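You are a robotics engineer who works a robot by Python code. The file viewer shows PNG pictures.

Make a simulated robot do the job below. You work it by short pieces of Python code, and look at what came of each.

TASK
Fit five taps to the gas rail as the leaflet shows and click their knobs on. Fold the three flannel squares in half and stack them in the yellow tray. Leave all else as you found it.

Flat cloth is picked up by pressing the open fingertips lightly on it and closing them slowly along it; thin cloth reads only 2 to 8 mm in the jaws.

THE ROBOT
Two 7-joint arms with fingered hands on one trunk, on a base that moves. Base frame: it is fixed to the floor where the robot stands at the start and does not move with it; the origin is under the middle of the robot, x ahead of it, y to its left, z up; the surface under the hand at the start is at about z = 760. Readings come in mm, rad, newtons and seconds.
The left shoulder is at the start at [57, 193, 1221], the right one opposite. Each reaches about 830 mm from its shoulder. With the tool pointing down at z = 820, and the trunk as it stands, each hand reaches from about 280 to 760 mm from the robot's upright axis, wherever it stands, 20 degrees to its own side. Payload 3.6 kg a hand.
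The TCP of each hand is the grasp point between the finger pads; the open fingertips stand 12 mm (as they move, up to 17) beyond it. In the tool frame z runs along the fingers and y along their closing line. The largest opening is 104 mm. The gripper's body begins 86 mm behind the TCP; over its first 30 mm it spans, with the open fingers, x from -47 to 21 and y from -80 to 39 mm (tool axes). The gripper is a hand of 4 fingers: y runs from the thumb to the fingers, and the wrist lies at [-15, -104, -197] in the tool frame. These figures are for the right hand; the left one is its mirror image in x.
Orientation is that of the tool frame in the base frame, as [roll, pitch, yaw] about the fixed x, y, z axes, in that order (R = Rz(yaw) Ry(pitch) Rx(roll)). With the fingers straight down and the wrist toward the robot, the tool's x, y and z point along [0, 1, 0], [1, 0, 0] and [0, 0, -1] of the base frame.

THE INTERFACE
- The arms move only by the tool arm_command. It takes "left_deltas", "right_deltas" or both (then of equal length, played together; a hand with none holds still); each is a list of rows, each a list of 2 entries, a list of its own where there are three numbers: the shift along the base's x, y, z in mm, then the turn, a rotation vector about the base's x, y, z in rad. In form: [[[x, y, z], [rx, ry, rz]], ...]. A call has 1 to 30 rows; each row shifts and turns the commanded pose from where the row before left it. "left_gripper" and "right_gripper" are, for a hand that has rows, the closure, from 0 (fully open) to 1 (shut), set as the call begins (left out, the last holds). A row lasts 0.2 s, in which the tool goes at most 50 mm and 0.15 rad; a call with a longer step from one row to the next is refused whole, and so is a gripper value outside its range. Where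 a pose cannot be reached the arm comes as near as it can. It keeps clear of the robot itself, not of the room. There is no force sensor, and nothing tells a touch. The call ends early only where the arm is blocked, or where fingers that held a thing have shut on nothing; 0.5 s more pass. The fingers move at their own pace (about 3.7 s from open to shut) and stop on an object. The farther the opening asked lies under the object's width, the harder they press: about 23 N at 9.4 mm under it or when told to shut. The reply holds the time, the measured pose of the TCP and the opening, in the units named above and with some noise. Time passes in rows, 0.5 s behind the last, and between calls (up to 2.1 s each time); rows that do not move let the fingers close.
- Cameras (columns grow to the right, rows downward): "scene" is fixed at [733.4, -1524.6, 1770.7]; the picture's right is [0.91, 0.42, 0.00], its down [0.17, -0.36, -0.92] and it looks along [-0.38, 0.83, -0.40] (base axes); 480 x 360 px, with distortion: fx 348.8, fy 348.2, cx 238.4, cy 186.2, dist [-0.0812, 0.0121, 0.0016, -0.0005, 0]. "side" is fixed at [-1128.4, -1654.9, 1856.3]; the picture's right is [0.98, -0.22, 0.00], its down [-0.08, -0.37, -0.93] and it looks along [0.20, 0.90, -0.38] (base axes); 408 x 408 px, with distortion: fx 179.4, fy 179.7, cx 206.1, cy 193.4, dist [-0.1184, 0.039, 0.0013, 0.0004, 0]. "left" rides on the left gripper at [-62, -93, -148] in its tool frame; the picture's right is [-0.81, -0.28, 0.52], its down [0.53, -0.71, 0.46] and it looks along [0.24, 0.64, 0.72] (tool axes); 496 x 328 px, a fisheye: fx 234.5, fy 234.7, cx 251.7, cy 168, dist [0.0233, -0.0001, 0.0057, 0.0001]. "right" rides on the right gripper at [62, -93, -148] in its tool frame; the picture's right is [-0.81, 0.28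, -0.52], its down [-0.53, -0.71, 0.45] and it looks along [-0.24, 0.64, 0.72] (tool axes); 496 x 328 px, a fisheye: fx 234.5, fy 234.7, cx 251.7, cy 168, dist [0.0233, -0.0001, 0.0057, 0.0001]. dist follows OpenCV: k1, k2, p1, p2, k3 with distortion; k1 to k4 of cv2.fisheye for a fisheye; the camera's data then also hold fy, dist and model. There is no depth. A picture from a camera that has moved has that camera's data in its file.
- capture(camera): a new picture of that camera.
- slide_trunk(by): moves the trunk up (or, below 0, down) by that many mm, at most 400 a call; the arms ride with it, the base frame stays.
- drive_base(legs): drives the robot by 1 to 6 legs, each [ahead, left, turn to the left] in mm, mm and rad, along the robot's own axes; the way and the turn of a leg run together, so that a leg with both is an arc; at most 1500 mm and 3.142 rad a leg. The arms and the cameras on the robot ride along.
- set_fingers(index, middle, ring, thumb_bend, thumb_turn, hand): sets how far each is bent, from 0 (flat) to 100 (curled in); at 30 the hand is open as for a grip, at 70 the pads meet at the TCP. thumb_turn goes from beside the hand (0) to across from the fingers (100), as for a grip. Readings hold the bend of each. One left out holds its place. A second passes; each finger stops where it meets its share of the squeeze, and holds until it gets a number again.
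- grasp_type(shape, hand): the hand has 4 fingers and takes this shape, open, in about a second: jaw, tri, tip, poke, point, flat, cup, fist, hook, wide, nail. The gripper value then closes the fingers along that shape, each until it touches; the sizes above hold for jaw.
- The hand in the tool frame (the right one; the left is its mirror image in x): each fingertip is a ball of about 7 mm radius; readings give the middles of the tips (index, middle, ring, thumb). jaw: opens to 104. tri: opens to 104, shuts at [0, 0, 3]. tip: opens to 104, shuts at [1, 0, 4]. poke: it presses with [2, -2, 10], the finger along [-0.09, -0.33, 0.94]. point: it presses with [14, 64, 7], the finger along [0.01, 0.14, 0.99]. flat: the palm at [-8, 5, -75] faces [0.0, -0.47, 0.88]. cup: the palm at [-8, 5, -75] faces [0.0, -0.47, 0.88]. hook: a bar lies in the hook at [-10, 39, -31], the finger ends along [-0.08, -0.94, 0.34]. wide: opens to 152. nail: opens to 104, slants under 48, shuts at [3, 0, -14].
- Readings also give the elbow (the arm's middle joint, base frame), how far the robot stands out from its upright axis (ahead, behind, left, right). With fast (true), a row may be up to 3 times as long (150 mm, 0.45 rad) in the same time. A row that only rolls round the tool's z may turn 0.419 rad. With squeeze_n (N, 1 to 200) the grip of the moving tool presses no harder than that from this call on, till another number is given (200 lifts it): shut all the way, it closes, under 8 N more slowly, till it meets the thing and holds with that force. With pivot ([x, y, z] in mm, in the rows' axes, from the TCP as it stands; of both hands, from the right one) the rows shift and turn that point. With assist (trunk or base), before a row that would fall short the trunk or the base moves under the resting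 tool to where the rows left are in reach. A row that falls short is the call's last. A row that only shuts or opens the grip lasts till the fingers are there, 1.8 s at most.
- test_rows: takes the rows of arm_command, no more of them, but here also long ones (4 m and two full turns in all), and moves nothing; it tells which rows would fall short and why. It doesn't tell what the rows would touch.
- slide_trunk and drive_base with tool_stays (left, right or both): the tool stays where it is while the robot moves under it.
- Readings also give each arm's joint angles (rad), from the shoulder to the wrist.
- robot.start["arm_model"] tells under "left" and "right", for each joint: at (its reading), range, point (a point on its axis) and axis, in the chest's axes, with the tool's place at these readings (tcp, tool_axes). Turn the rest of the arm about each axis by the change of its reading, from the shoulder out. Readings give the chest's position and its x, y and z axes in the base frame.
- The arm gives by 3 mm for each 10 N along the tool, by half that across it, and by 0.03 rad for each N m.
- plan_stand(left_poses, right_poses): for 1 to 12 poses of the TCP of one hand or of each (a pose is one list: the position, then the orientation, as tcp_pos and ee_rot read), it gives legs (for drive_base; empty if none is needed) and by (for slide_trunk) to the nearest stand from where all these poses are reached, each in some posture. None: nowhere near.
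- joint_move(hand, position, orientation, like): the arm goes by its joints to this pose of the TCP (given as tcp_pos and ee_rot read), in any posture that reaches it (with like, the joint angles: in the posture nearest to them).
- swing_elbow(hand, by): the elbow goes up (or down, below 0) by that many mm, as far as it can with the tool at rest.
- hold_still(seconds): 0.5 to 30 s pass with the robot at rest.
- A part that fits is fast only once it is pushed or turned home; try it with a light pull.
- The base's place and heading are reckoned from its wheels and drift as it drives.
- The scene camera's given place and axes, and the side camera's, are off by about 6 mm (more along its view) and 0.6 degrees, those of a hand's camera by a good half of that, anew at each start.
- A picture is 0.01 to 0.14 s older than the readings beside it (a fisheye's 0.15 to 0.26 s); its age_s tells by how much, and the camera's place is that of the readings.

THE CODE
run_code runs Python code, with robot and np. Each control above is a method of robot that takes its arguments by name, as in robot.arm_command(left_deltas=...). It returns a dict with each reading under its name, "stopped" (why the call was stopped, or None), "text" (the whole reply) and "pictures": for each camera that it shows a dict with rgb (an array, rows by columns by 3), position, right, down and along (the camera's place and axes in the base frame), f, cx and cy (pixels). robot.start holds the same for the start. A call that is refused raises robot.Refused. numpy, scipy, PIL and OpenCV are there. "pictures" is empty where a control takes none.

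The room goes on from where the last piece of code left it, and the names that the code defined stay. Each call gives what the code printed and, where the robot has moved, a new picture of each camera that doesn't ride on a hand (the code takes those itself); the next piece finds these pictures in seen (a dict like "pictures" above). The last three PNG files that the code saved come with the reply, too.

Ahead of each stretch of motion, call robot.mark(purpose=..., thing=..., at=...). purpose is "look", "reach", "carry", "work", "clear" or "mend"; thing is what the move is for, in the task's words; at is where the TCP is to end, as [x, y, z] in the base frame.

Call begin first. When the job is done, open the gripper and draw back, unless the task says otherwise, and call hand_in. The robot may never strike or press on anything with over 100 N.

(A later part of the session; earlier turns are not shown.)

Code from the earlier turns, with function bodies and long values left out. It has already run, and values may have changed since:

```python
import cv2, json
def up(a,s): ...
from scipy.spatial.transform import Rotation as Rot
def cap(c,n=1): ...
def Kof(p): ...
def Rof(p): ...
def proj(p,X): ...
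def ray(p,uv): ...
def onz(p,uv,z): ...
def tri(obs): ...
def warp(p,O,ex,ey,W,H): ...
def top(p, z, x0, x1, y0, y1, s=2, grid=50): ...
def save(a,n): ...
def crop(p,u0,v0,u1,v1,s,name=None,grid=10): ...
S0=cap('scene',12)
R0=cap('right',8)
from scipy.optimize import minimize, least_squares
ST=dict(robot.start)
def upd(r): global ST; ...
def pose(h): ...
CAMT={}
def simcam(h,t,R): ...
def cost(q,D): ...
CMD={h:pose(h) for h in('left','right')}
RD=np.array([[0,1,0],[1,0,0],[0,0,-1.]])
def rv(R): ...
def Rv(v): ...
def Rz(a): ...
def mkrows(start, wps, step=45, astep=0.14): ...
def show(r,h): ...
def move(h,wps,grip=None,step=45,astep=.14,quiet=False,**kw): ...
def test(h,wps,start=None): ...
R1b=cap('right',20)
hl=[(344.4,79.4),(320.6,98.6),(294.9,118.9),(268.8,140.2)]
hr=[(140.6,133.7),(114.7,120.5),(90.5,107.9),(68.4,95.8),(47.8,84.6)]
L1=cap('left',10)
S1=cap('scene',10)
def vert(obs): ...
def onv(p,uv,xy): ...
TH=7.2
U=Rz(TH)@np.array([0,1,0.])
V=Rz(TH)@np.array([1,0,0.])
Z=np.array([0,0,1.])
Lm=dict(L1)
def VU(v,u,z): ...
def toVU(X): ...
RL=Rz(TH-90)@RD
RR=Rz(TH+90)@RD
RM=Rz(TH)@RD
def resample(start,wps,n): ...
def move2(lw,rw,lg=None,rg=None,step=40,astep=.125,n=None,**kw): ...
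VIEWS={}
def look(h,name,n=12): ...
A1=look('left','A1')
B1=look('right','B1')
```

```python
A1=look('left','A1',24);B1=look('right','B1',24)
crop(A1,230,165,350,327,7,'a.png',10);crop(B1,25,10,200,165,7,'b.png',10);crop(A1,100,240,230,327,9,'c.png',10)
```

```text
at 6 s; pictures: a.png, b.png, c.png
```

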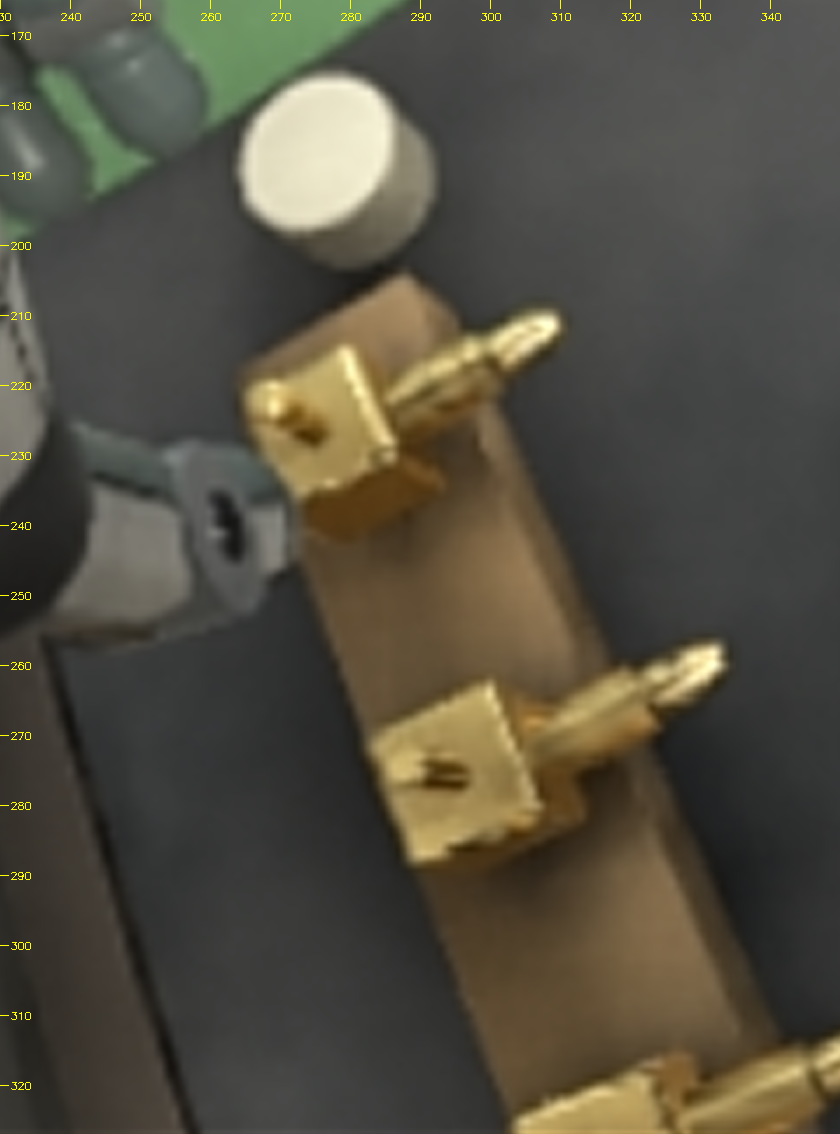

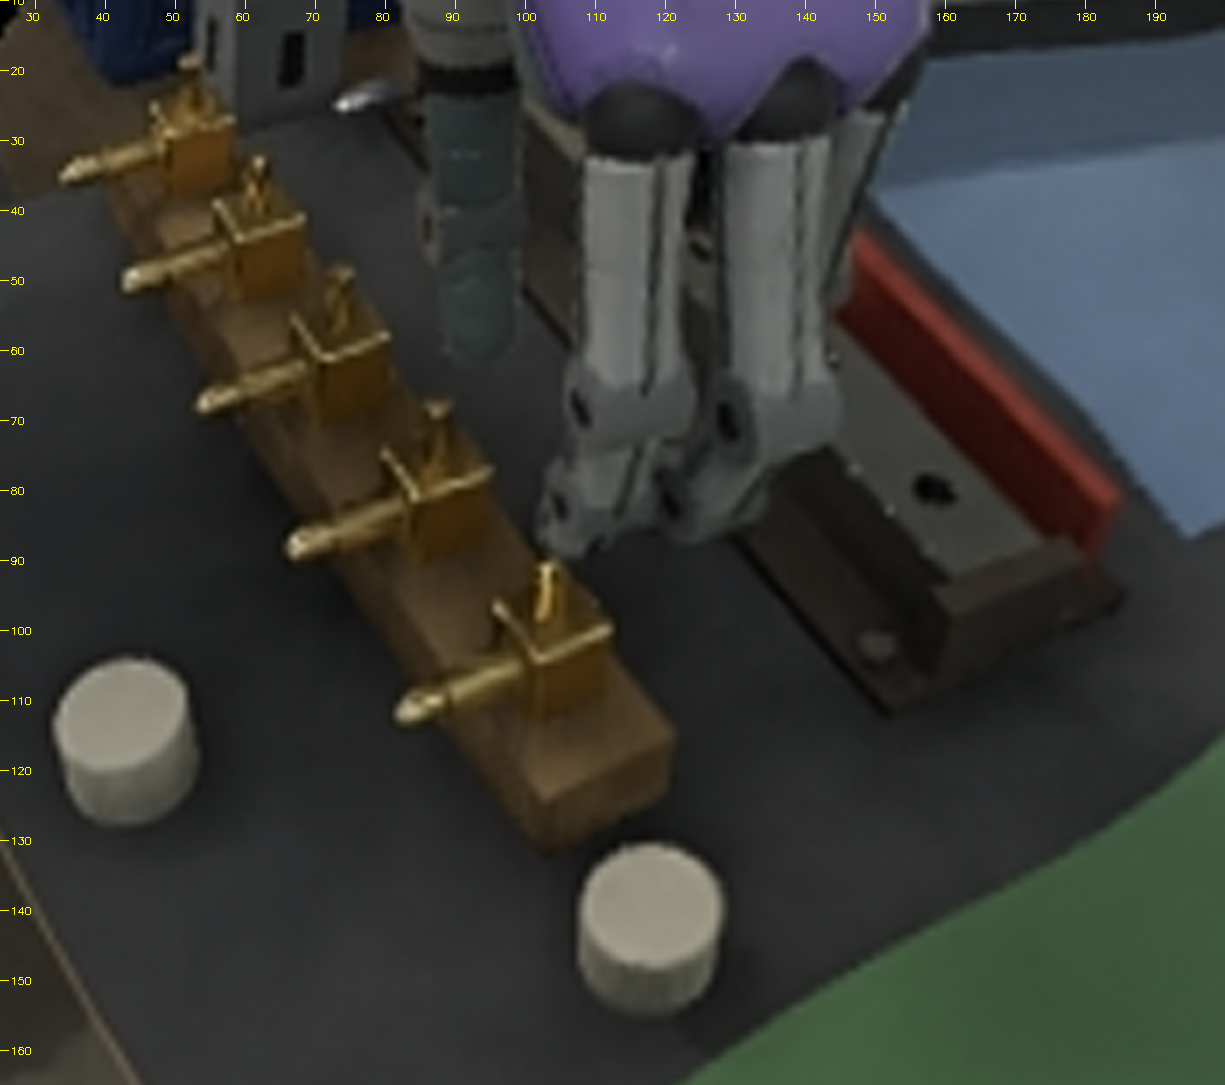

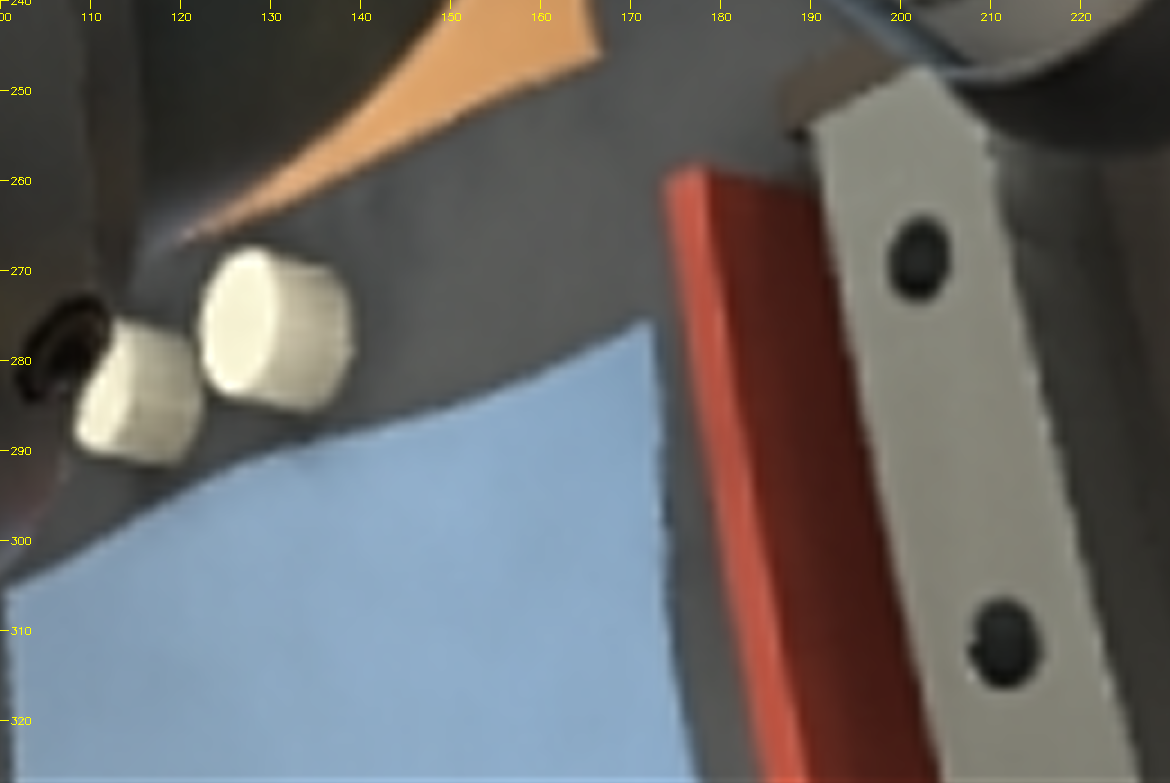

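```python
def blob(p,uv,r,dark=True,frac=.5,s=6):
    u,v=uv;n=int(r*s)
    i,j=np.meshgrid(np.arange(-n,n+1),np.arange(-n,n+1))
    g=cv2.remap(p['rgb'].astype(np.float32).mean(2),(u+i/s).astype(np.float32),(v+j/s).astype(np.float32),cv2.INTER_CUBIC)
    if not dark:g=-g
    rr=np.hypot(i,j)/s
    inner=np.median(g[rr<r*.3]);ring=g[(rr>r*.85)&(rr<r)]
    outer=np.median(ring) if dark else np.percentile(ring,3)
    m=(g<inner+(outer-inner)*frac).astype(np.uint8)
    k,lab=cv2.connectedComponents(m);m=lab==lab[n,n]
    return np.array([u+i[m].mean()/s,v+j[m].mean()/s]),np.sqrt(m.sum()/np.pi)/s
Lm['h']='left';R0['h']='right';R1b['h']='right';S1['h']='scene';S0['h']='scene'
VIEWS.update(Lm=Lm,R0=R0,R1=R1b,S=S0)
OBS=[]
def add(view,name,uv,sig=.4): OBS.append((view,name,np.array(uv,float),sig))
def addb(view,name,uv,r,dark=True,sig=.2):
    q,rad=blob(VIEWS[view],uv,r,dark);q,rad=blob(VIEWS[view],q,r,dark);print(view,name,q,q-uv,round(rad,2));add(view,name,q,sig)
for k,a in enumerate(hl): addb('Lm','h%d'%k,a,5.5)
for k,a in enumerate(hr): addb('R0','h%d'%k,a,5)
addb('A1','h0',(202.1,268.7),7);addb('A1','h1',(211.5,311.6),7.5);addb('B1','h0',(158.5,80),4.5)
addb('Lm','k0',(426.2,99.5),12,False);addb('Lm','k1',(415.8,179),14.5,False)
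addb('R0','k0',(140.2,209.8),11,False);addb('R0','k1',(60.2,221),11,False)
addb('A1','k0',(275.3,186.7),14,False);addb('A1','k1',(374.5,231),18,False);addb('A1','k2',(126.5,275.8),9,False)
addb('B1','k0',(118,139),12,False);addb('B1','k1',(42.5,112),11,False)
crop(B1,180,50,290,130,9,'a.png',10);crop(R0,170,55,240,160,9,'b.png',10);crop(R1b,0,190,240,327,5.5,'c.png',10)
```

```text
Lm h0 [344.75  79.53] [0.35 0.13] 2.65
Lm h1 [320.67  98.58] [ 0.07 -0.02] 2.72
Lm h2 [295.22 118.9 ] [0.32 0.  ] 2.98
Lm h3 [269.13 140.23] [0.33 0.03] 2.92
R0 h0 [140.42 133.87] [-0.18  0.17] 2.83
R0 h1 [114.75 120.53] [0.05 0.03] 2.92
R0 h2 [ 90.56 107.9 ] [0.06 0.  ] 2.69
R0 h3 [68.31 95.79] [-0.09 -0.01] 2.67
R0 h4 [47.85 84.61] [0.05 0.01] 2.35
A1 h0 [202.15 268.91] [0.05 0.21] 4.05
A1 h1 [211.67 311.65] [0.17 0.05] 4.41
B1 h0 [158.28  80.02] [-0.22  0.02] 2.5
Lm k0 [426.65  99.59] [0.45 0.09] 8.31
Lm k1 [416.54 179.37] [0.74 0.37] 11.15
R0 k0 [140.38 210.29] [0.18 0.49] 8.74
R0 k1 [ 61.55 220.25] [ 1.35 -0.75] 12.27
A1 k0 [275.45 186.62] [ 0.15 -0.08] 10.52
A1 k1 [374.73 230.59] [ 0.23 -0.41] 14.66
A1 k2 [126.88 275.79] [ 0.38 -0.01] 5.66
B1 k0 [118.   139.57] [0.   0.57] 9.08
B1 k1 [ 42.07 112.31] [-0.43  0.31] 8.2
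at 6 s; pictures: a.png, b.png, c.png
```

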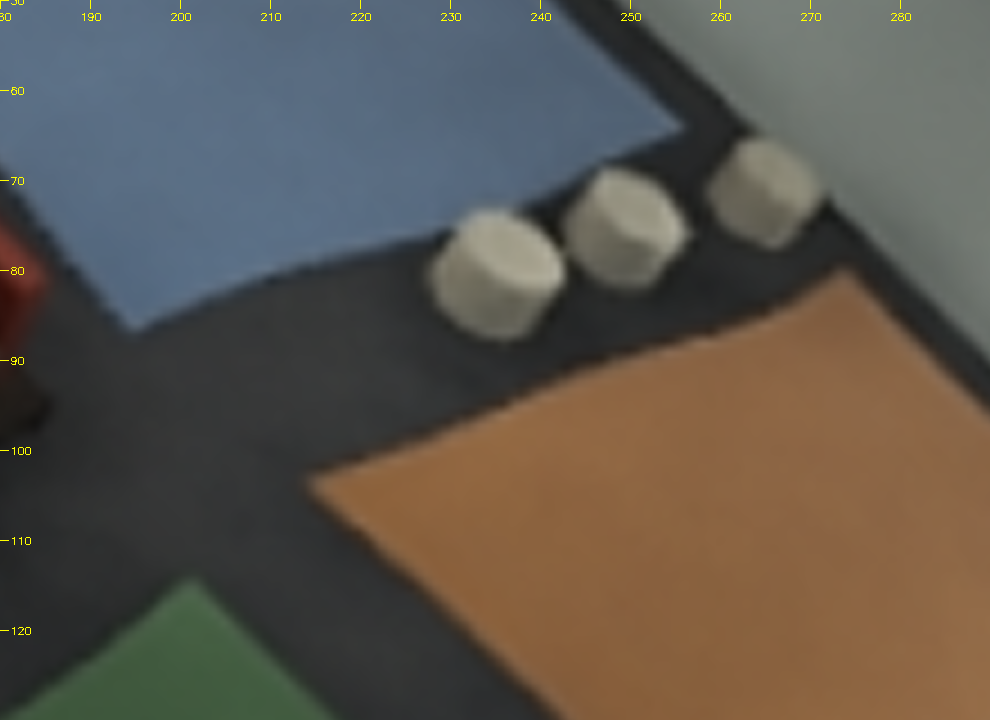

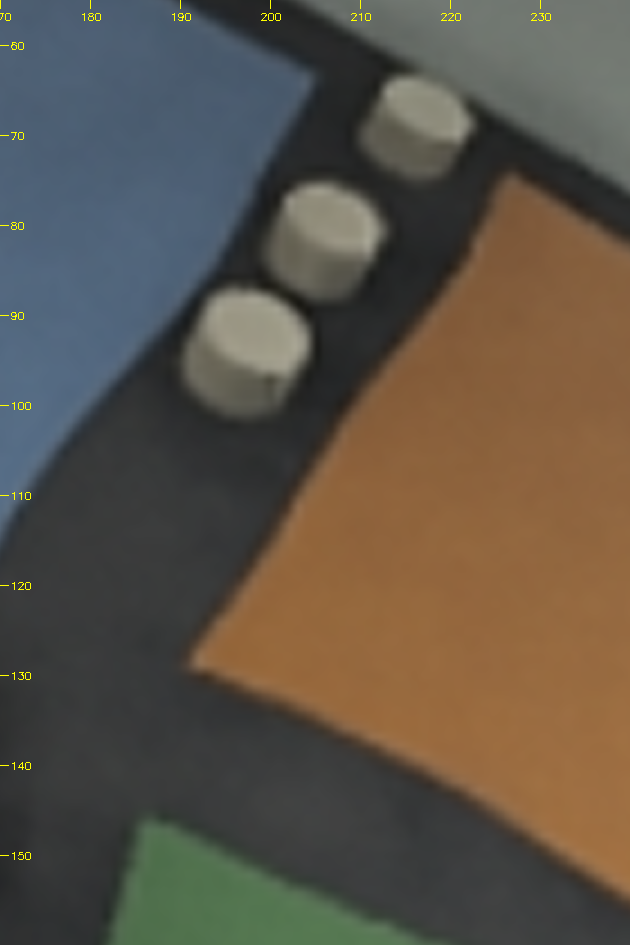

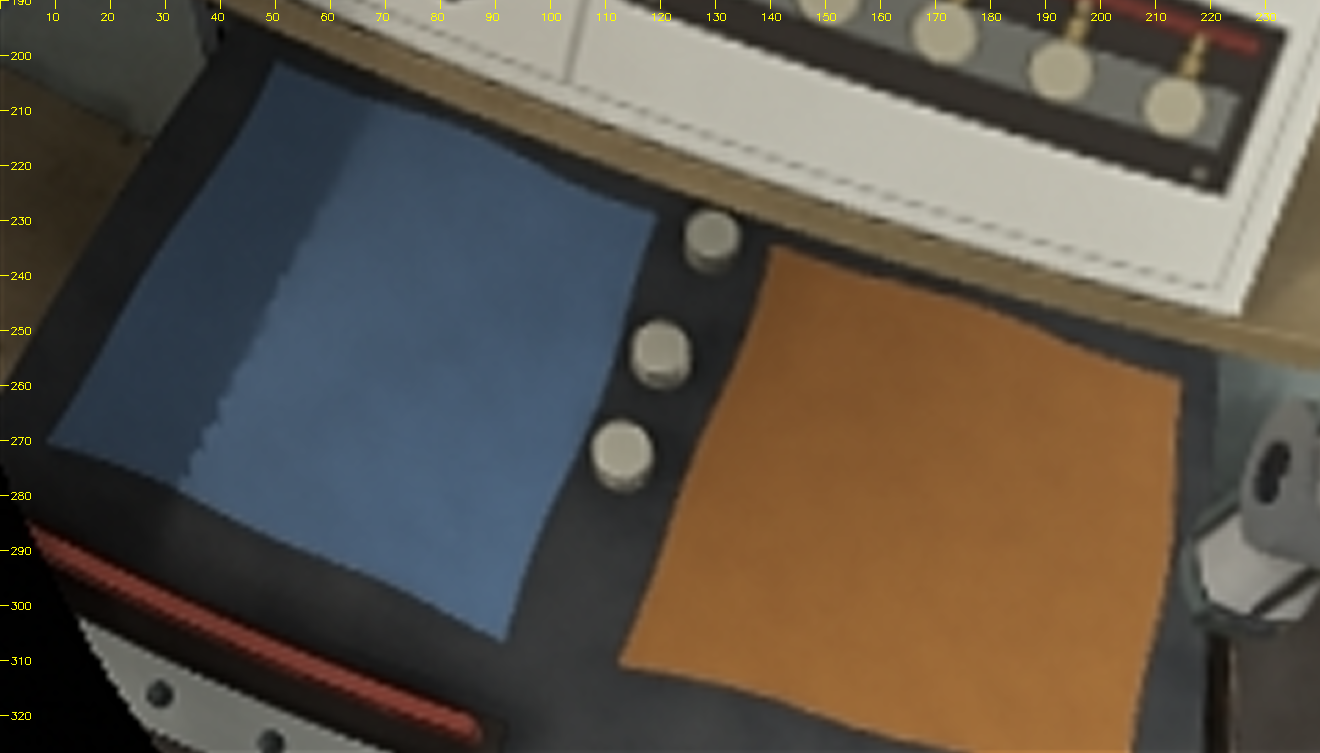

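```python
OBS=[o for o in OBS if not(o[0]=='R0' and o[1]=='k1')]
add('R0','k1',(60.2,221),.6)
def addc(view,name,uv,sig=.5):
    p=VIEWS[view];g=p['rgb'].astype(np.float32).mean(2)
    q=cv2.cornerSubPix(g,np.array([[uv]],np.float32),(4,4),(-1,-1),(3,40,.01)).ravel()
    if np.linalg.norm(q-uv)>1.5: print('far',view,name,q-uv);q=uv;sig=.8
    add(view,name,q,sig)
for v,d in dict(Lm=dict(g_fl=(363.4,57.2),o_nl=(346,52),g_nl=(482.5,128.3),b_fl=(205.6,93),b_fr=(273,38.2),o_fl=(290.5,24.3)),
  A1=dict(g_nl=(327.6,140.4),g_nr=(264.4,65.6),o_nl=(167,246.4),b_nr=(172.3,275.3)),
  R0=dict(g_fl=(185.8,145.5),o_nl=(190.6,129.2),b_fr=(205.3,63.2),o_fl=(226.5,73.8),b_nr=(167,119),b_nl=(72.8,70),b_fl=(132.8,26),g_nl=(137.5,268.6),g_nr=(272.6,306),o_nr=(284.3,182.5)),
  B1=dict(g_fl=(201.2,113.8),o_nl=(214,103.4),b_nr=(194.8,87.2),b_fr=(256.3,64.2),o_fl=(274.2,79.6),g_nl=(80.4,193),b_fl=(200,14)),
  R1=dict(b_fl=(50.3,201),b_fr=(119.4,228.6),b_nl=(8.3,270.2),b_nr=(91.8,306.7),o_fl=(140.3,234.4),o_fr=(214.7,259),o_nl=(112.5,311))).items():
    for k,uv in d.items(): addc(v,k,uv)
for v,d in dict(R0=dict(k2=(198.3,91.7),k3=(207,79.2),k4=(217.3,67)),B1=dict(k2=(236.7,77.6),k3=(250.4,73),k4=(265.6,69.2)),R1=dict(k2=(113,271.7),k3=(120,253),k4=(129.2,232.7))).items():
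    for k,uv in d.items(): add(v,k,uv,.5)
# cube top corners: a=(+v,+u) b=(+v,-u) c=(-v,-u) d=(-v,+u)
for v,d in dict(Lm=dict(t2a=(326.2,157.4),t2b=(337,149),t2c=(345.6,157.6),t2d=(334,167.5),t1a=(357.5,131.5),t1c=(376.8,131),t1d=(366.3,140),t0a=(386,107.7),t0d=(395.2,115.2),s2=(332.7,151.5),s1=(365.2,124)),
  R0=dict(t0a=(108,174.3),t0b=(119,179),t0c=(113,190),t0d=(102.3,184.5)),
  A1=dict(t0c=(279.5,214.2),t0d=(286.8,230.3),t0a=(272.8,236.5),t1b=(282.7,270.5),t1c=(300.3,262.3),t1d=(307.3,281),t1a=(288.7,288.5),s0=(268.7,222.3),s1=(287.5,274.5)),
  B1=dict(t0b=(112.3,99.8),t0c=(101,104),t0d=(95.8,96),t1b=(95.3,77),t1c=(84.5,80.6),t1d=(80,74.3),s0=(103.2,90.8),s1=(87.6,68.3),s2=(73.8,49),s3=(62,33.2),s4=(52,19))).items():
    for k,uv in d.items(): add(v,k,uv,.5)
def cal(p,E=None,dv=None):
    e=(EXT if E is None else E)[p['h']];q=dict(p);R=Rof(p)
    q['position']=p['position']+R.T@e[:3];A=Rv(e[3:]/1000)@R
    if dv is not None: q['position']=q['position']+dv[:3];A=A@Rv(dv[3:]/1000)
    q['right'],q['down'],q['along']=A;return q
def zgroup(n):
    if n[0]=='k':return 'zk'
    if n[0]=='t':return 'zt'
    if n[0]=='s':return 'zs'
    if n[1]=='_':return 'zc'
    if n[0]=='h':return 'zh'
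    return None
TIPOBS=[]
def BA(vs=.35,va=1.0,verbose=True):
    global EXT,PT,ZG,DV
    names=sorted({o[1] for o in OBS});views=sorted({o[0] for o in OBS});hs=['left','right']
    gs=sorted({zgroup(n) for n in names}-{None});z0=dict(zk=780,zt=810,zs=824,zc=761,zh=798)
    X0=[]
    for n in names:
        ob=[(VIEWS[o[0]],o[2]) for o in OBS if o[1]==n]
        X0.append(onz(*ob[0],z0[zgroup(n)]) if zgroup(n) else tri(ob)[0])
    x0=np.r_[np.zeros(12+6*len(views)),[z0[g] for g in gs],np.ravel(X0)]
    def un(x):
        E=dict(left=x[:6],right=x[6:12]);dv={v:x[12+6*i:18+6*i] for i,v in enumerate(views)};k=12+6*len(views)
        return E,dv,dict(zip(gs,x[k:k+len(gs)])),dict(zip(names,x[k+len(gs):].reshape(-1,3)))
    byv={v:[o for o in OBS if o[0]==v] for v in views}
    def res(x,det=False):
        E,dv,zg,P=un(x);r=[]
        for v in views:
            c=cal(VIEWS[v],E,dv[v]);ob=byv[v];e=proj(c,[P[o[1]] for o in ob])-np.array([o[2] for o in ob])
            r.append((e/np.array([o[3] for o in ob])[:,None]).ravel());r.append(dv[v]/np.r_[[vs]*3,[va]*3])
            if det: print(v,'rms',np.sqrt((e**2).mean()).round(2),'dv',dv[v],[(o[1],ee.round(1).tolist()) for o,ee in zip(ob,e) if np.abs(ee).max()>.9])
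        for p,X,uv,sg in TIPOBS: r.append((proj(cal(p,E),X)[0]-uv)/sg)
        for h in hs: r.append(E[h]/np.r_[[3.]*3,[6.]*3])
        for n in names:
            if zgroup(n): r.append([(P[n][2]-zg[zgroup(n)])/(.5 if zgroup(n)=='zc' else .1)])
        for k in (1,2,3): r.append((P['h%d'%(k-1)]+P['h%d'%(k+1)]-2*P['h%d'%k])/.05)
        r.append([(zg['zc']-761)/3])
        return np.concatenate(r)
    s=least_squares(res,x0,loss='soft_l1',f_scale=2,x_scale='jac');EXT,DV,ZG,PT=un(s.x);EXT['scene']=np.zeros(6)
    cov=np.linalg.inv(s.jac.T@s.jac);sd=np.sqrt(np.diag(cov))
    if verbose: res(s.x,True);print('EXT',EXT,'sd',sd[:12]);print({k:round(v,1) for k,v in ZG.items()})
    return un(sd)
sdv=BA()
for n in PT: print(n,toVU(PT[n]),sdv[3][n])
```

```text
far R1 o_fl [ 3.08 -2.52]
A1 rms 0.28 dv [-0.16 -0.09 -0.03 -0.04 -0.49  0.49] [('t0a', [-1.0, 0.5])]
B1 rms 0.33 dv [-0.08 -0.76 -0.07  1.3   0.72  0.56] []
Lm rms 0.17 dv [-0.11  0.19  0.08 -0.43  0.09 -0.24] []
R0 rms 0.25 dv [ 1.53  0.44  0.09 -1.32  3.14  0.2 ] []
R1 rms 0.24 dv [-0.32  0.05 -0.09 -0.08 -3.96 -0.9 ] []
EXT {'left': array([-1.9 ,  0.7 , -5.77, -4.99, -5.94, -5.74]), 'right': array([ 4.21, -1.46,  1.88,  6.19, -2.96, -5.12]), 'scene': array([0., 0., 0., 0., 0., 0.])} sd [1.24 1.09 1.51 2.1  2.28 2.06 1.51 1.35 1.63 2.61 2.67 1.92]
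{'zc': np.float64(762.5), 'zh': np.float64(793.6), 'zk': np.float64(779.3), 'zs': np.float64(820.4), 'zt': np.float64(805.4)}
b_fl [911.7  154.18 762.38] [2.98 2.16 2.25]
b_fr [911.34 -97.69 762.34] [2.87 1.75 2.24]
b_nl [653.97 158.28 762.34] [1.93 1.76 2.25]
b_nr [653.   -94.04 762.45] [1.64 1.14 2.23]
g_fl [ 612.38 -155.06  762.51] [1.56 1.23 2.23]
g_nl [ 355.88 -155.9   762.7 ] [0.75 0.93 2.21]
g_nr [ 358.09 -412.23  762.38] [1.34 2.16 2.25]
h0 [565.12 -68.28 793.63] [1.16 0.83 2.16]
h1 [565.28 -13.62 793.62] [1.15 0.81 2.16]
h2 [565.45  41.03 793.63] [1.16 0.85 2.16]
h3 [565.62  95.68 793.63] [1.18 0.96 2.16]
h4 [565.79 150.33 793.63] [1.24 1.11 2.16]
k0 [ 442.43 -127.55  779.27] [0.77 0.81 2.16]
k1 [370.   -20.15 779.25] [0.55 0.55 2.16]
k2 [ 761.09 -124.    779.26] [2.   1.32 2.16]
k3 [ 822.76 -126.4   779.26] [2.43 1.6  2.16]
k4 [ 898.37 -133.09  779.26] [2.83 1.79 2.16]
o_fl [ 916.99 -167.28  762.56] [3.09 1.85 2.24]
o_fr [ 900.4  -420.22  762.45] [3.3  2.66 2.25]
o_nl [ 659.64 -148.99  762.46] [1.67 1.2  2.23]
o_nr [ 647.72 -403.05  762.45] [2.43 2.46 2.25]
s0 [452.71 -67.37 820.43] [0.92 0.82 2.15]
s1 [454.11 -13.46 820.43] [0.85 0.7  2.15]
s2 [454.19  41.19 820.42] [0.98 0.85 2.15]
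s3 [453.97  93.45 820.43] [1.23 1.99 2.15]
s4 [453.83 147.71 820.43] [1.3  2.39 2.15]
t0a [460.9  -59.12 805.43] [0.96 0.81 2.15]
t0b [463.07 -77.76 805.43] [1.   0.95 2.15]
t0c [443.83 -77.13 805.44] [0.85 0.8  2.14]
t0d [443.93 -58.06 805.41] [0.83 0.74 2.14]
t1a [463.15  -4.44 805.43] [0.89 0.73 2.15]
t1b [462.85 -22.75 805.43] [0.92 0.78 2.15]
t1c [444.06 -22.3  805.44] [0.82 0.71 2.15]
t1d [444.55  -3.68 805.41] [0.82 0.7  2.15]
t2a [463.08  50.05 805.43] [1.12 0.92 2.15]
t2b [462.52  32.04 805.43] [1.12 0.91 2.15]
t2c [444.34  32.08 805.43] [1.04 0.88 2.15]
t2d [443.97  51.52 805.43] [1.04 0.89 2.15]
at 6 s; pictures: none, as the robot has not moved
```

```python
for p,t,R in [(Lm,np.array(robot.start['left_tcp_pos']),RD),(A1,*A1['cmd']),(R0,np.array(robot.start['right_tcp_pos']),RD),(R1b,np.array([660,-185,1300.]),Rv([.14,-.3,-.07])@RD),(B1,*B1['cmd'])]:
    print(p['h'],R.T@(p['position']-t),1000*rv(Rof(p)@R@CAMT[p['h']][1].T))
def overlay(p,box,s,circles=(),lines=(),name='a.png',grid=10):
    im=crop(p,*box,s,None,grid);c=cal(p)
    f=lambda uv:(int(round((uv[0]-box[0])*s*16)),int(round((uv[1]-box[1])*s*16)))
    for X,r in circles:
        X=np.array(X,float);d=X-c['position'];d/=np.linalg.norm(d);a=np.cross(d,[1,0.1,0]);a/=np.linalg.norm(a);b=np.cross(d,a)
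        th=np.linspace(0,2*np.pi,24);lines=list(lines)+[X+r*(np.outer(np.cos(th),a)+np.outer(np.sin(th),b))]
    for L in lines:
        uv=proj(c,L)
        for a,b in zip(uv[:-1],uv[1:]): cv2.line(im,f(a),f(b),(0,255,255),1,cv2.LINE_AA,4)
    if name: save(im,name)
    return im
t,R=A1['cmd'];tips=[t+R@np.array(x) for x in A1['tips']]
overlay(A1,(210,140,310,260),8,[(x,7) for x in tips],name='a.png')
overlay(B1,(70,30,150,120),10,[(x,7) for x in tips],name='b.png')
```

```text
left [ -62.9  -92.1 -147.2] [-0.24  0.59  0.02]
left [ -62.41  -92.71 -148.1 ] [0.07 3.31 1.57]
right [  63.1  -93.2 -148. ] [0.22 0.31 0.25]
right [  62.92  -94.05 -148.7 ] [-1.81 -0.18  2.16]
right [  64.32  -93.69 -147.4 ] [ 1.86 -3.3   0.93]
at 6 s; pictures: a.png, b.png
```

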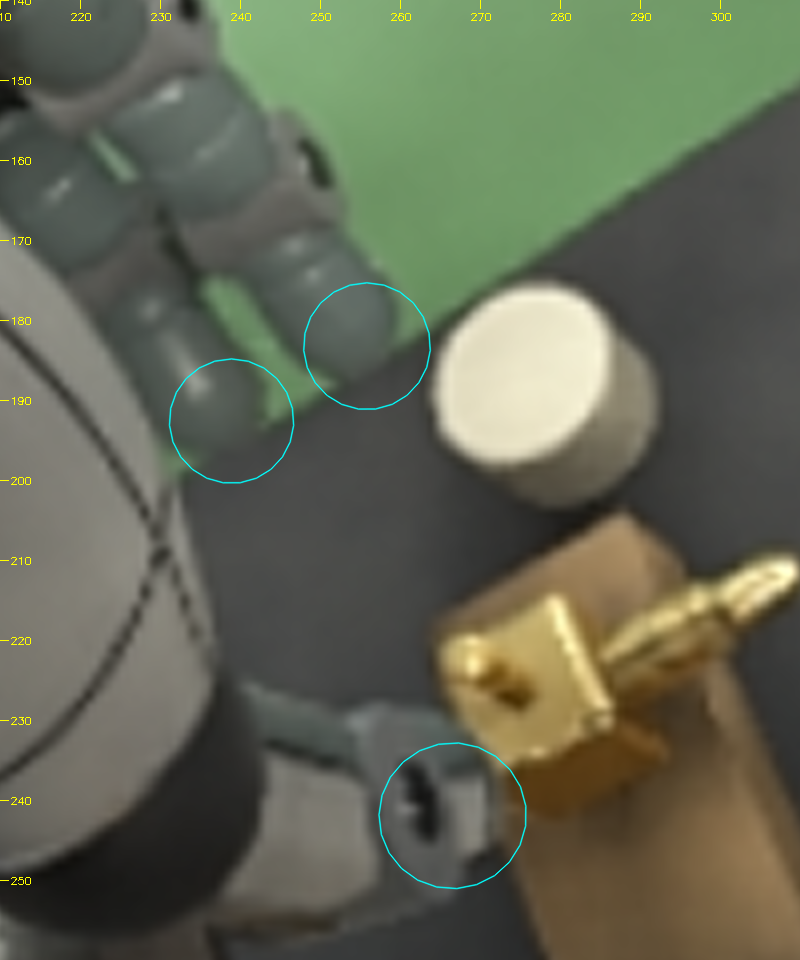

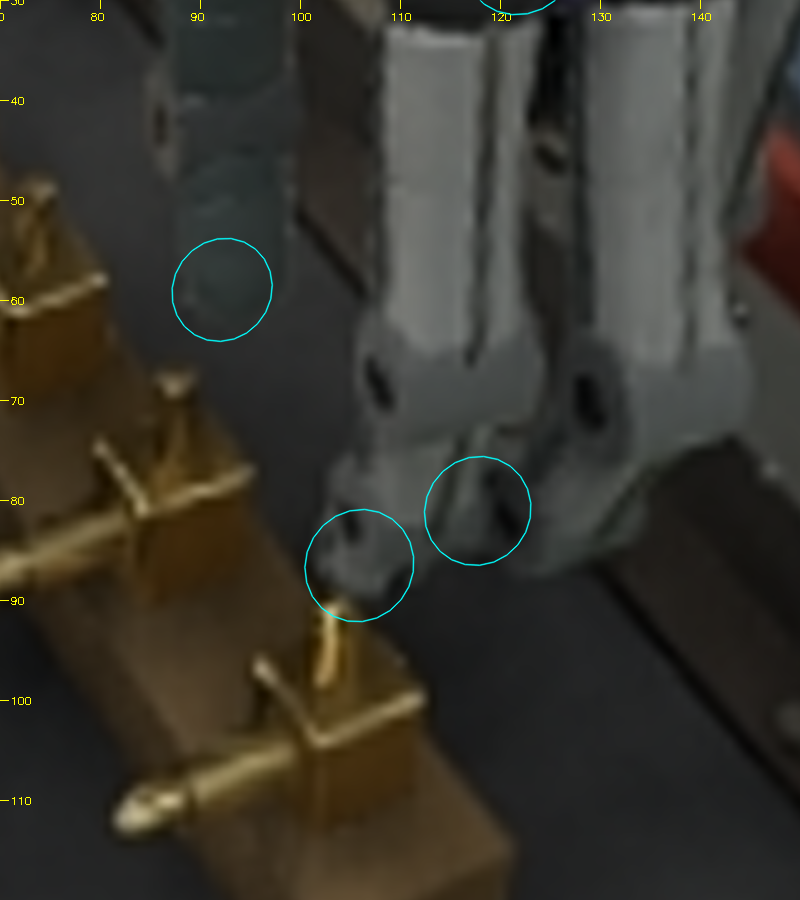

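```python
def toolpose(p):
    c,M=MOUNT[p['h']];R=Rof(p).T@M;return p['position']-R@c,R
MOUNT={'left':(np.array([-62.5,-92.6,-147.8]),Rof(Lm)@RD),'right':(np.array([62.9,-93.2,-148.]),Rof(R0)@RD)}
t,R=toolpose(A1);print(t-A1['cmd'][0],t-A1['t'])
tips=[t+R@np.array(x) for x in A1['tips']]
TIPOBS=[(A1,tips[0],np.array([251.8,180.2]),1.5),(A1,tips[1],np.array([235.2,189]),1.5),(B1,tips[3],np.array([93,56.5]),1.5)]
sdv=BA()
for n in ['h0','h2','h4','s0','s1','t0a','t0b','t0c','t0d']: print(n,toVU(PT[n]),sdv[3][n])
for p,X,uv,s in TIPOBS: print(proj(cal(p),X)[0]-uv)
for nm,a,b in [('thumb dip',(262.5,240),(86,42)),('idx dip',(249,160),(105,82)),('idx pip',(234,141),(107.5,68.5))]:
    X,e=tri([(cal(A1),a),(cal(B1),b)]);print(nm,R.T@(X-t),e)
```

```text
[0.47 0.1  0.51] [ 1.1  -0.56 -0.09]
A1 rms 0.28 dv [-0.24 -0.18  0.02  0.15 -0.52  0.63] [('t0a', [-1.0, 0.5])]
B1 rms 0.33 dv [-0.04 -0.77 -0.08  1.35  0.86  0.57] []
Lm rms 0.17 dv [-0.06  0.27  0.1  -0.54  0.19 -0.31] []
R0 rms 0.25 dv [ 1.42  0.45  0.08 -1.3   3.19  0.2 ] []
R1 rms 0.24 dv [-0.34  0.07 -0.09 -0.16 -5.27 -0.98] []
EXT {'left': array([ 0.13,  2.59, -3.41, -4.56, -5.35, -4.84]), 'right': array([ 2.42, -0.27,  4.31,  6.17, -2.37, -3.99]), 'scene': array([0., 0., 0., 0., 0., 0.])} sd [0.81 0.76 1.01 2.09 2.21 1.99 1.24 1.17 1.36 2.61 2.64 1.84]
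{'zc': np.float64(759.0), 'zh': np.float64(790.1), 'zk': np.float64(775.8), 'zs': np.float64(816.9), 'zt': np.float64(801.9)}
h0 [565.02 -67.87 790.14] [1.14 0.78 1.51]
h2 [565.22  41.44 790.14] [1.14 0.76 1.51]
h4 [565.42 150.73 790.14] [1.22 1.01 1.51]
s0 [452.63 -67.04 816.95] [0.89 0.79 1.49]
s1 [453.95 -13.15 816.95] [0.82 0.65 1.49]
t0a [460.8  -58.81 801.94] [0.93 0.78 1.49]
t0b [463.01 -77.44 801.94] [0.97 0.93 1.49]
t0c [443.76 -76.83 801.95] [0.82 0.78 1.49]
t0d [443.83 -57.76 801.92] [0.8  0.71 1.49]
[1.04 1.  ]
[0.55 1.73]
[-0.14  0.18]
thumb dip [ -7.93 -36.4  -17.75] [array([-0.2,  0. ]), array([-0.1,  0.1])]
idx dip [-17.53  35.93 -10.82] [array([ 0.1, -0. ]), array([ 0.1, -0. ])]
idx pip [-19.15  39.44 -34.51] [array([-0.4,  0.1]), array([-0.2,  0.1])]
at 6 s; pictures: none, as the robot has not moved
```

```python
robot.mark(purpose='reach',thing='tap 1',at=list(VU(453.2,-67.4,797.5)))
r=move('left',[(VU(453.2,-67.4,835),RL),(VU(453.2,-67.4,797.5),None,20)],grip=.68)
A2=look('left','A2');B2=look('right','B2')
def cube(c,R=None,w=9.,h=20.):
    R=Rz(TH) if R is None else R
    q=[c+R@np.array(x) for x in [(w,w,0),(w,-w,0),(-w,-w,0),(-w,w,0),(w,w,0)]]
    return [np.array(q)]+[np.array([a,a-R@Z*h]) for a in q[:4]]+[np.array([c,c+R@Z*15])]
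t,R=toolpose(A2);print(toVU(t),A2['tips'])
overlay(A2,(215,160,315,260),9,[(t+R@np.array(x),7) for x in A2['tips']],cube(VU(453.2,-67.4,802)),name='a.png')
crop(B2,60,40,160,140,9,'b.png')
```

```text
left t=7.3 stopped: None tcp [457.1 -10.2 797.6] err [-0.97 -0.13  0.1 ] rot err [-0.11  0.1   0.19] grip 33.0
[453.1  -68.14 797.61] [[ -8.8  22.6   3.8]
 [ 10.2  24.7   4.5]
 [ 24.6  -6.8 -55.8]
 [  0.1 -23.6   3. ]]
at 7 s; pictures: scene, side, a.png, b.png
```

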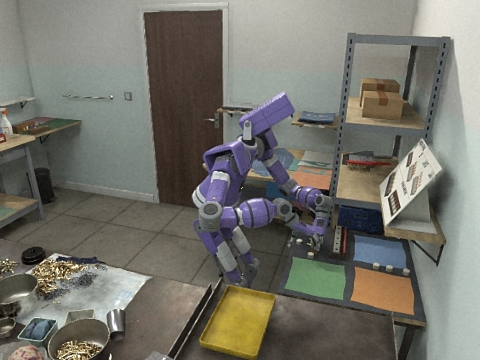

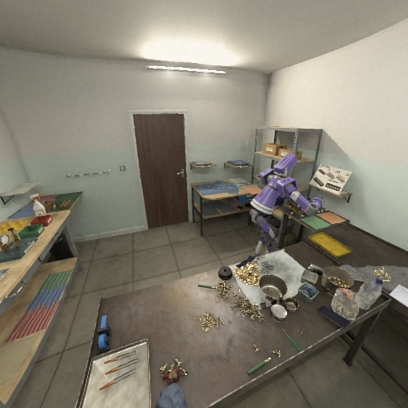

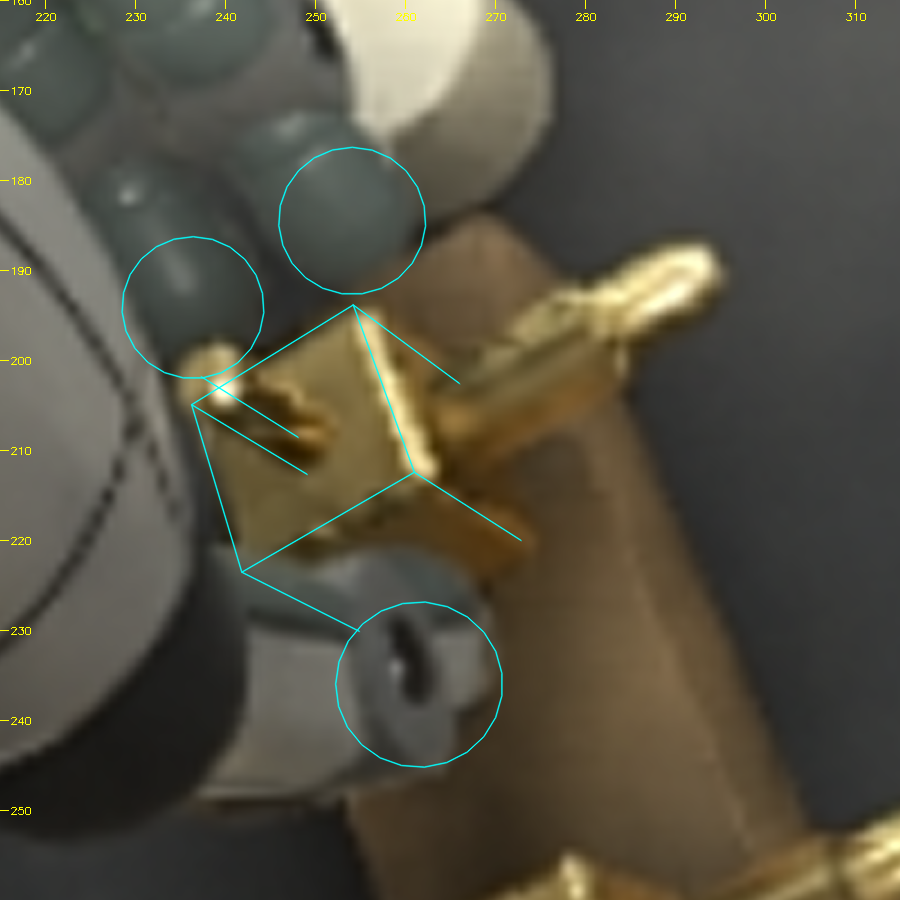

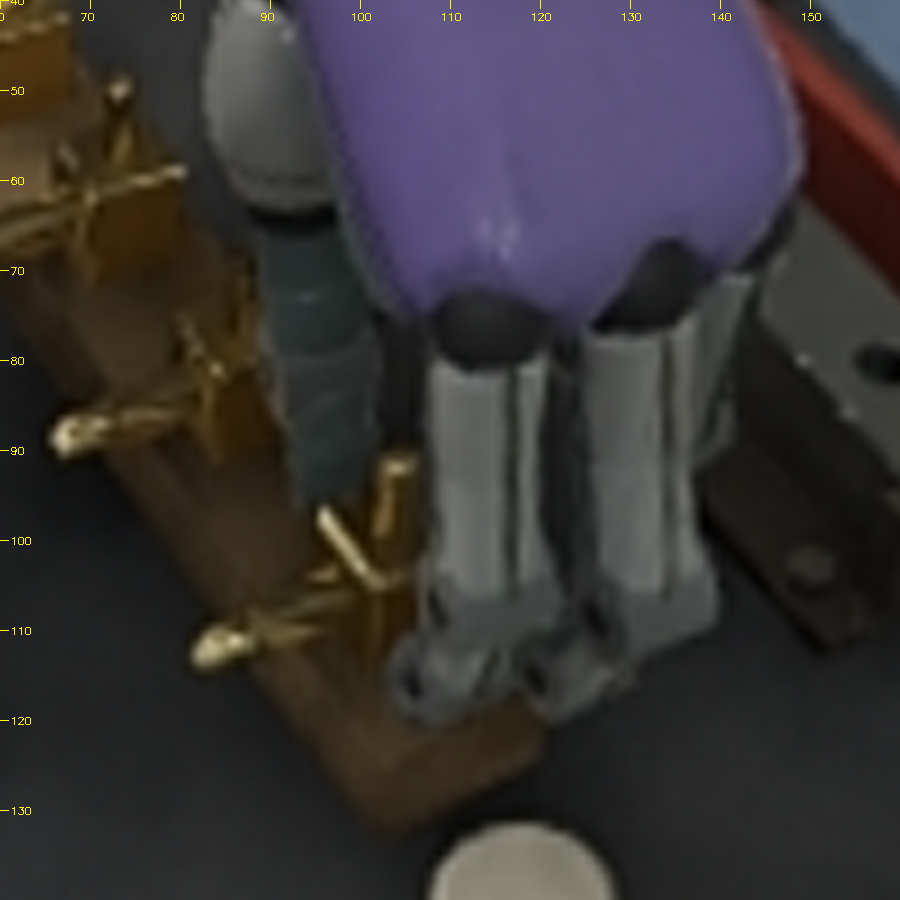

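```python
def grip(h,g,n=1,**kw):
    r=upd(robot.arm_command(**{h+'_deltas':[[[0,0,0],[0,0,0]]]*n,h+'_gripper':g},**kw));show(r,h);print(ST[h+'_fingertips']);return r
grip('left',1.0)
A3=look('left','A3')
t,R=toolpose(A3);print(toVU(t),A3['tips'])
overlay(A3,(215,160,315,260),9,[(t+R@np.array(x),7) for x in A3['tips']],cube(VU(453.2,-67.4,802)),name='a.png')
```

```text
left t=8.8 stopped: None tcp [457.1  -9.8 797.8] err [-0.97  0.27  0.3 ] rot err [-0.11  0.1   0.19] grip 14.0
[[-8.9, 13.2, 4.1], [8.7, 13.3, 4.4], [25.2, -6.7, -60.1], [-0.3, -15.5, 2.3]]
[453.17 -67.77 797.73] [[ -8.9  13.2   4.1]
 [  8.7  13.3   4.4]
 [ 25.2  -6.7 -60.1]
 [ -0.3 -15.5   2.3]]
at 9 s; pictures: scene, side, a.png
```

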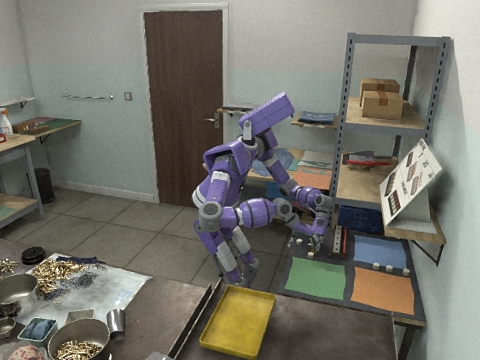

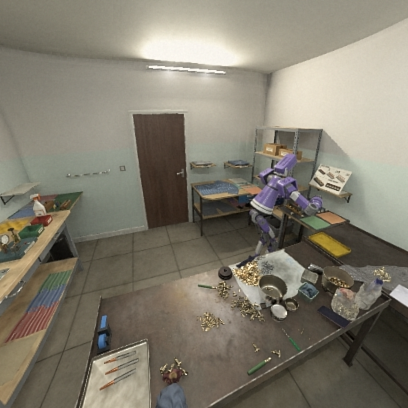

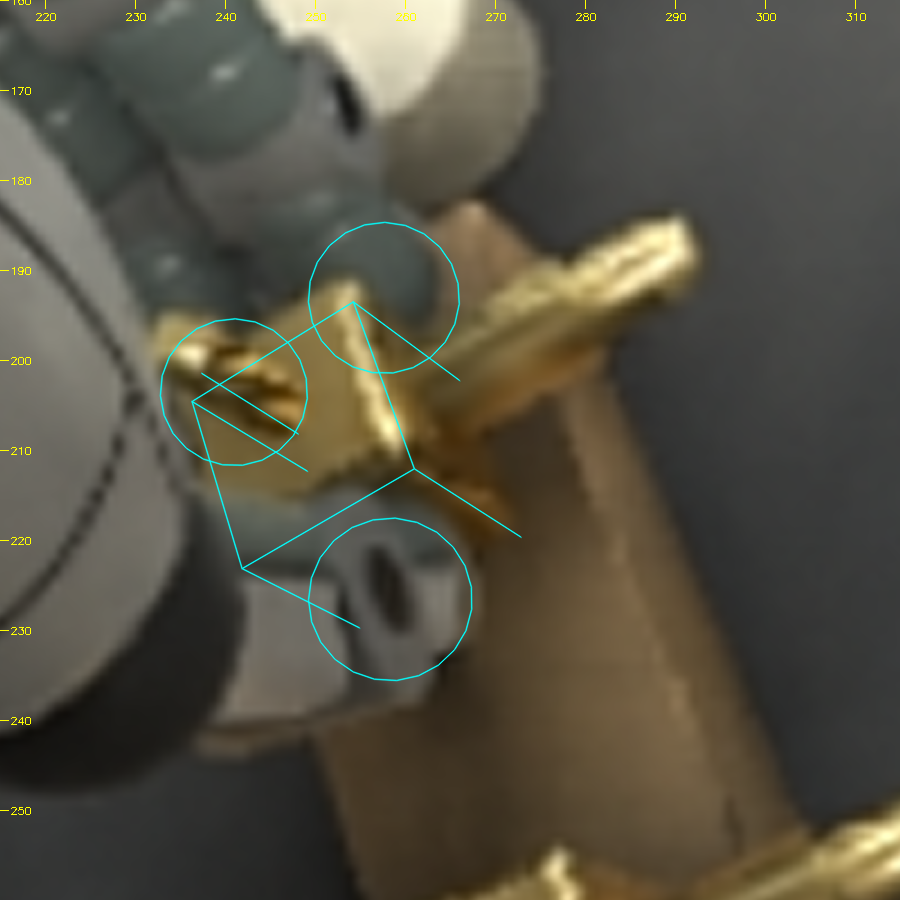

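```python
r=robot.capture(camera='left');print(r.keys(),r['text'],r['pictures']['left']['age_s'])
A3b=look('left','A3b',16);B3=look('right','B3',16)
print(A3b['position']-A3['position'],1000*rv(Rof(A3b)@Rof(A3).T))
def shift(p,q,box):
    a=p['rgb'][box[1]:box[3],box[0]:box[2]].astype(np.float32).mean(2);b=q['rgb'][box[1]:box[3],box[0]:box[2]].astype(np.float32).mean(2)
    W=np.eye(2,3,dtype=np.float32);cc,W=cv2.findTransformECC(a,b,W,cv2.MOTION_TRANSLATION,(3,100,1e-5),None,3);return W[:,2],round(cc,3)
print(shift(A3,A3b,(330,170,400,260)),shift(A2,A3b,(330,170,400,260)),shift(A2,A3b,(270,245,330,300)),shift(A2,A3b,(270,80,340,150)))
print(proj(A3b,PT['k1'])-proj(A2,PT['k1']))
print(shift(B2,B3,(25,95,60,135)),shift(B1,B3,(25,95,60,135)),proj(B3,PT['k1'])-proj(B2,PT['k1']),proj(B3,PT['k1'])-proj(B1,PT['k1']))
crop(A3b,215,160,315,260,9,'a.png');crop(B3,60,40,160,140,9,'b.png');crop(A3b,0,0,495,327,2.5,'c.png',20)
```

```text
dict_keys(['stopped', 'text', 'taken', 'pictures']) taken 0.237
[-0.  0. -0.] [ 0. -0. -0.]
(array([0., 0.], dtype=float32), 1.0) (array([-0.33, -1.24], dtype=float32), 0.996) (array([-1.36, -0.54], dtype=float32), 0.96) (array([-0.81, -1.72], dtype=float32), 0.999)
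[[-0.16 -0.38]]
(array([ 0.05, -0.06], dtype=float32), 0.999) (array([-0.17,  0.84], dtype=float32), 0.997) [[ 0.02 -0.03]] [[-0.28  0.47]]
at 9 s; pictures: a.png, b.png, c.png
```

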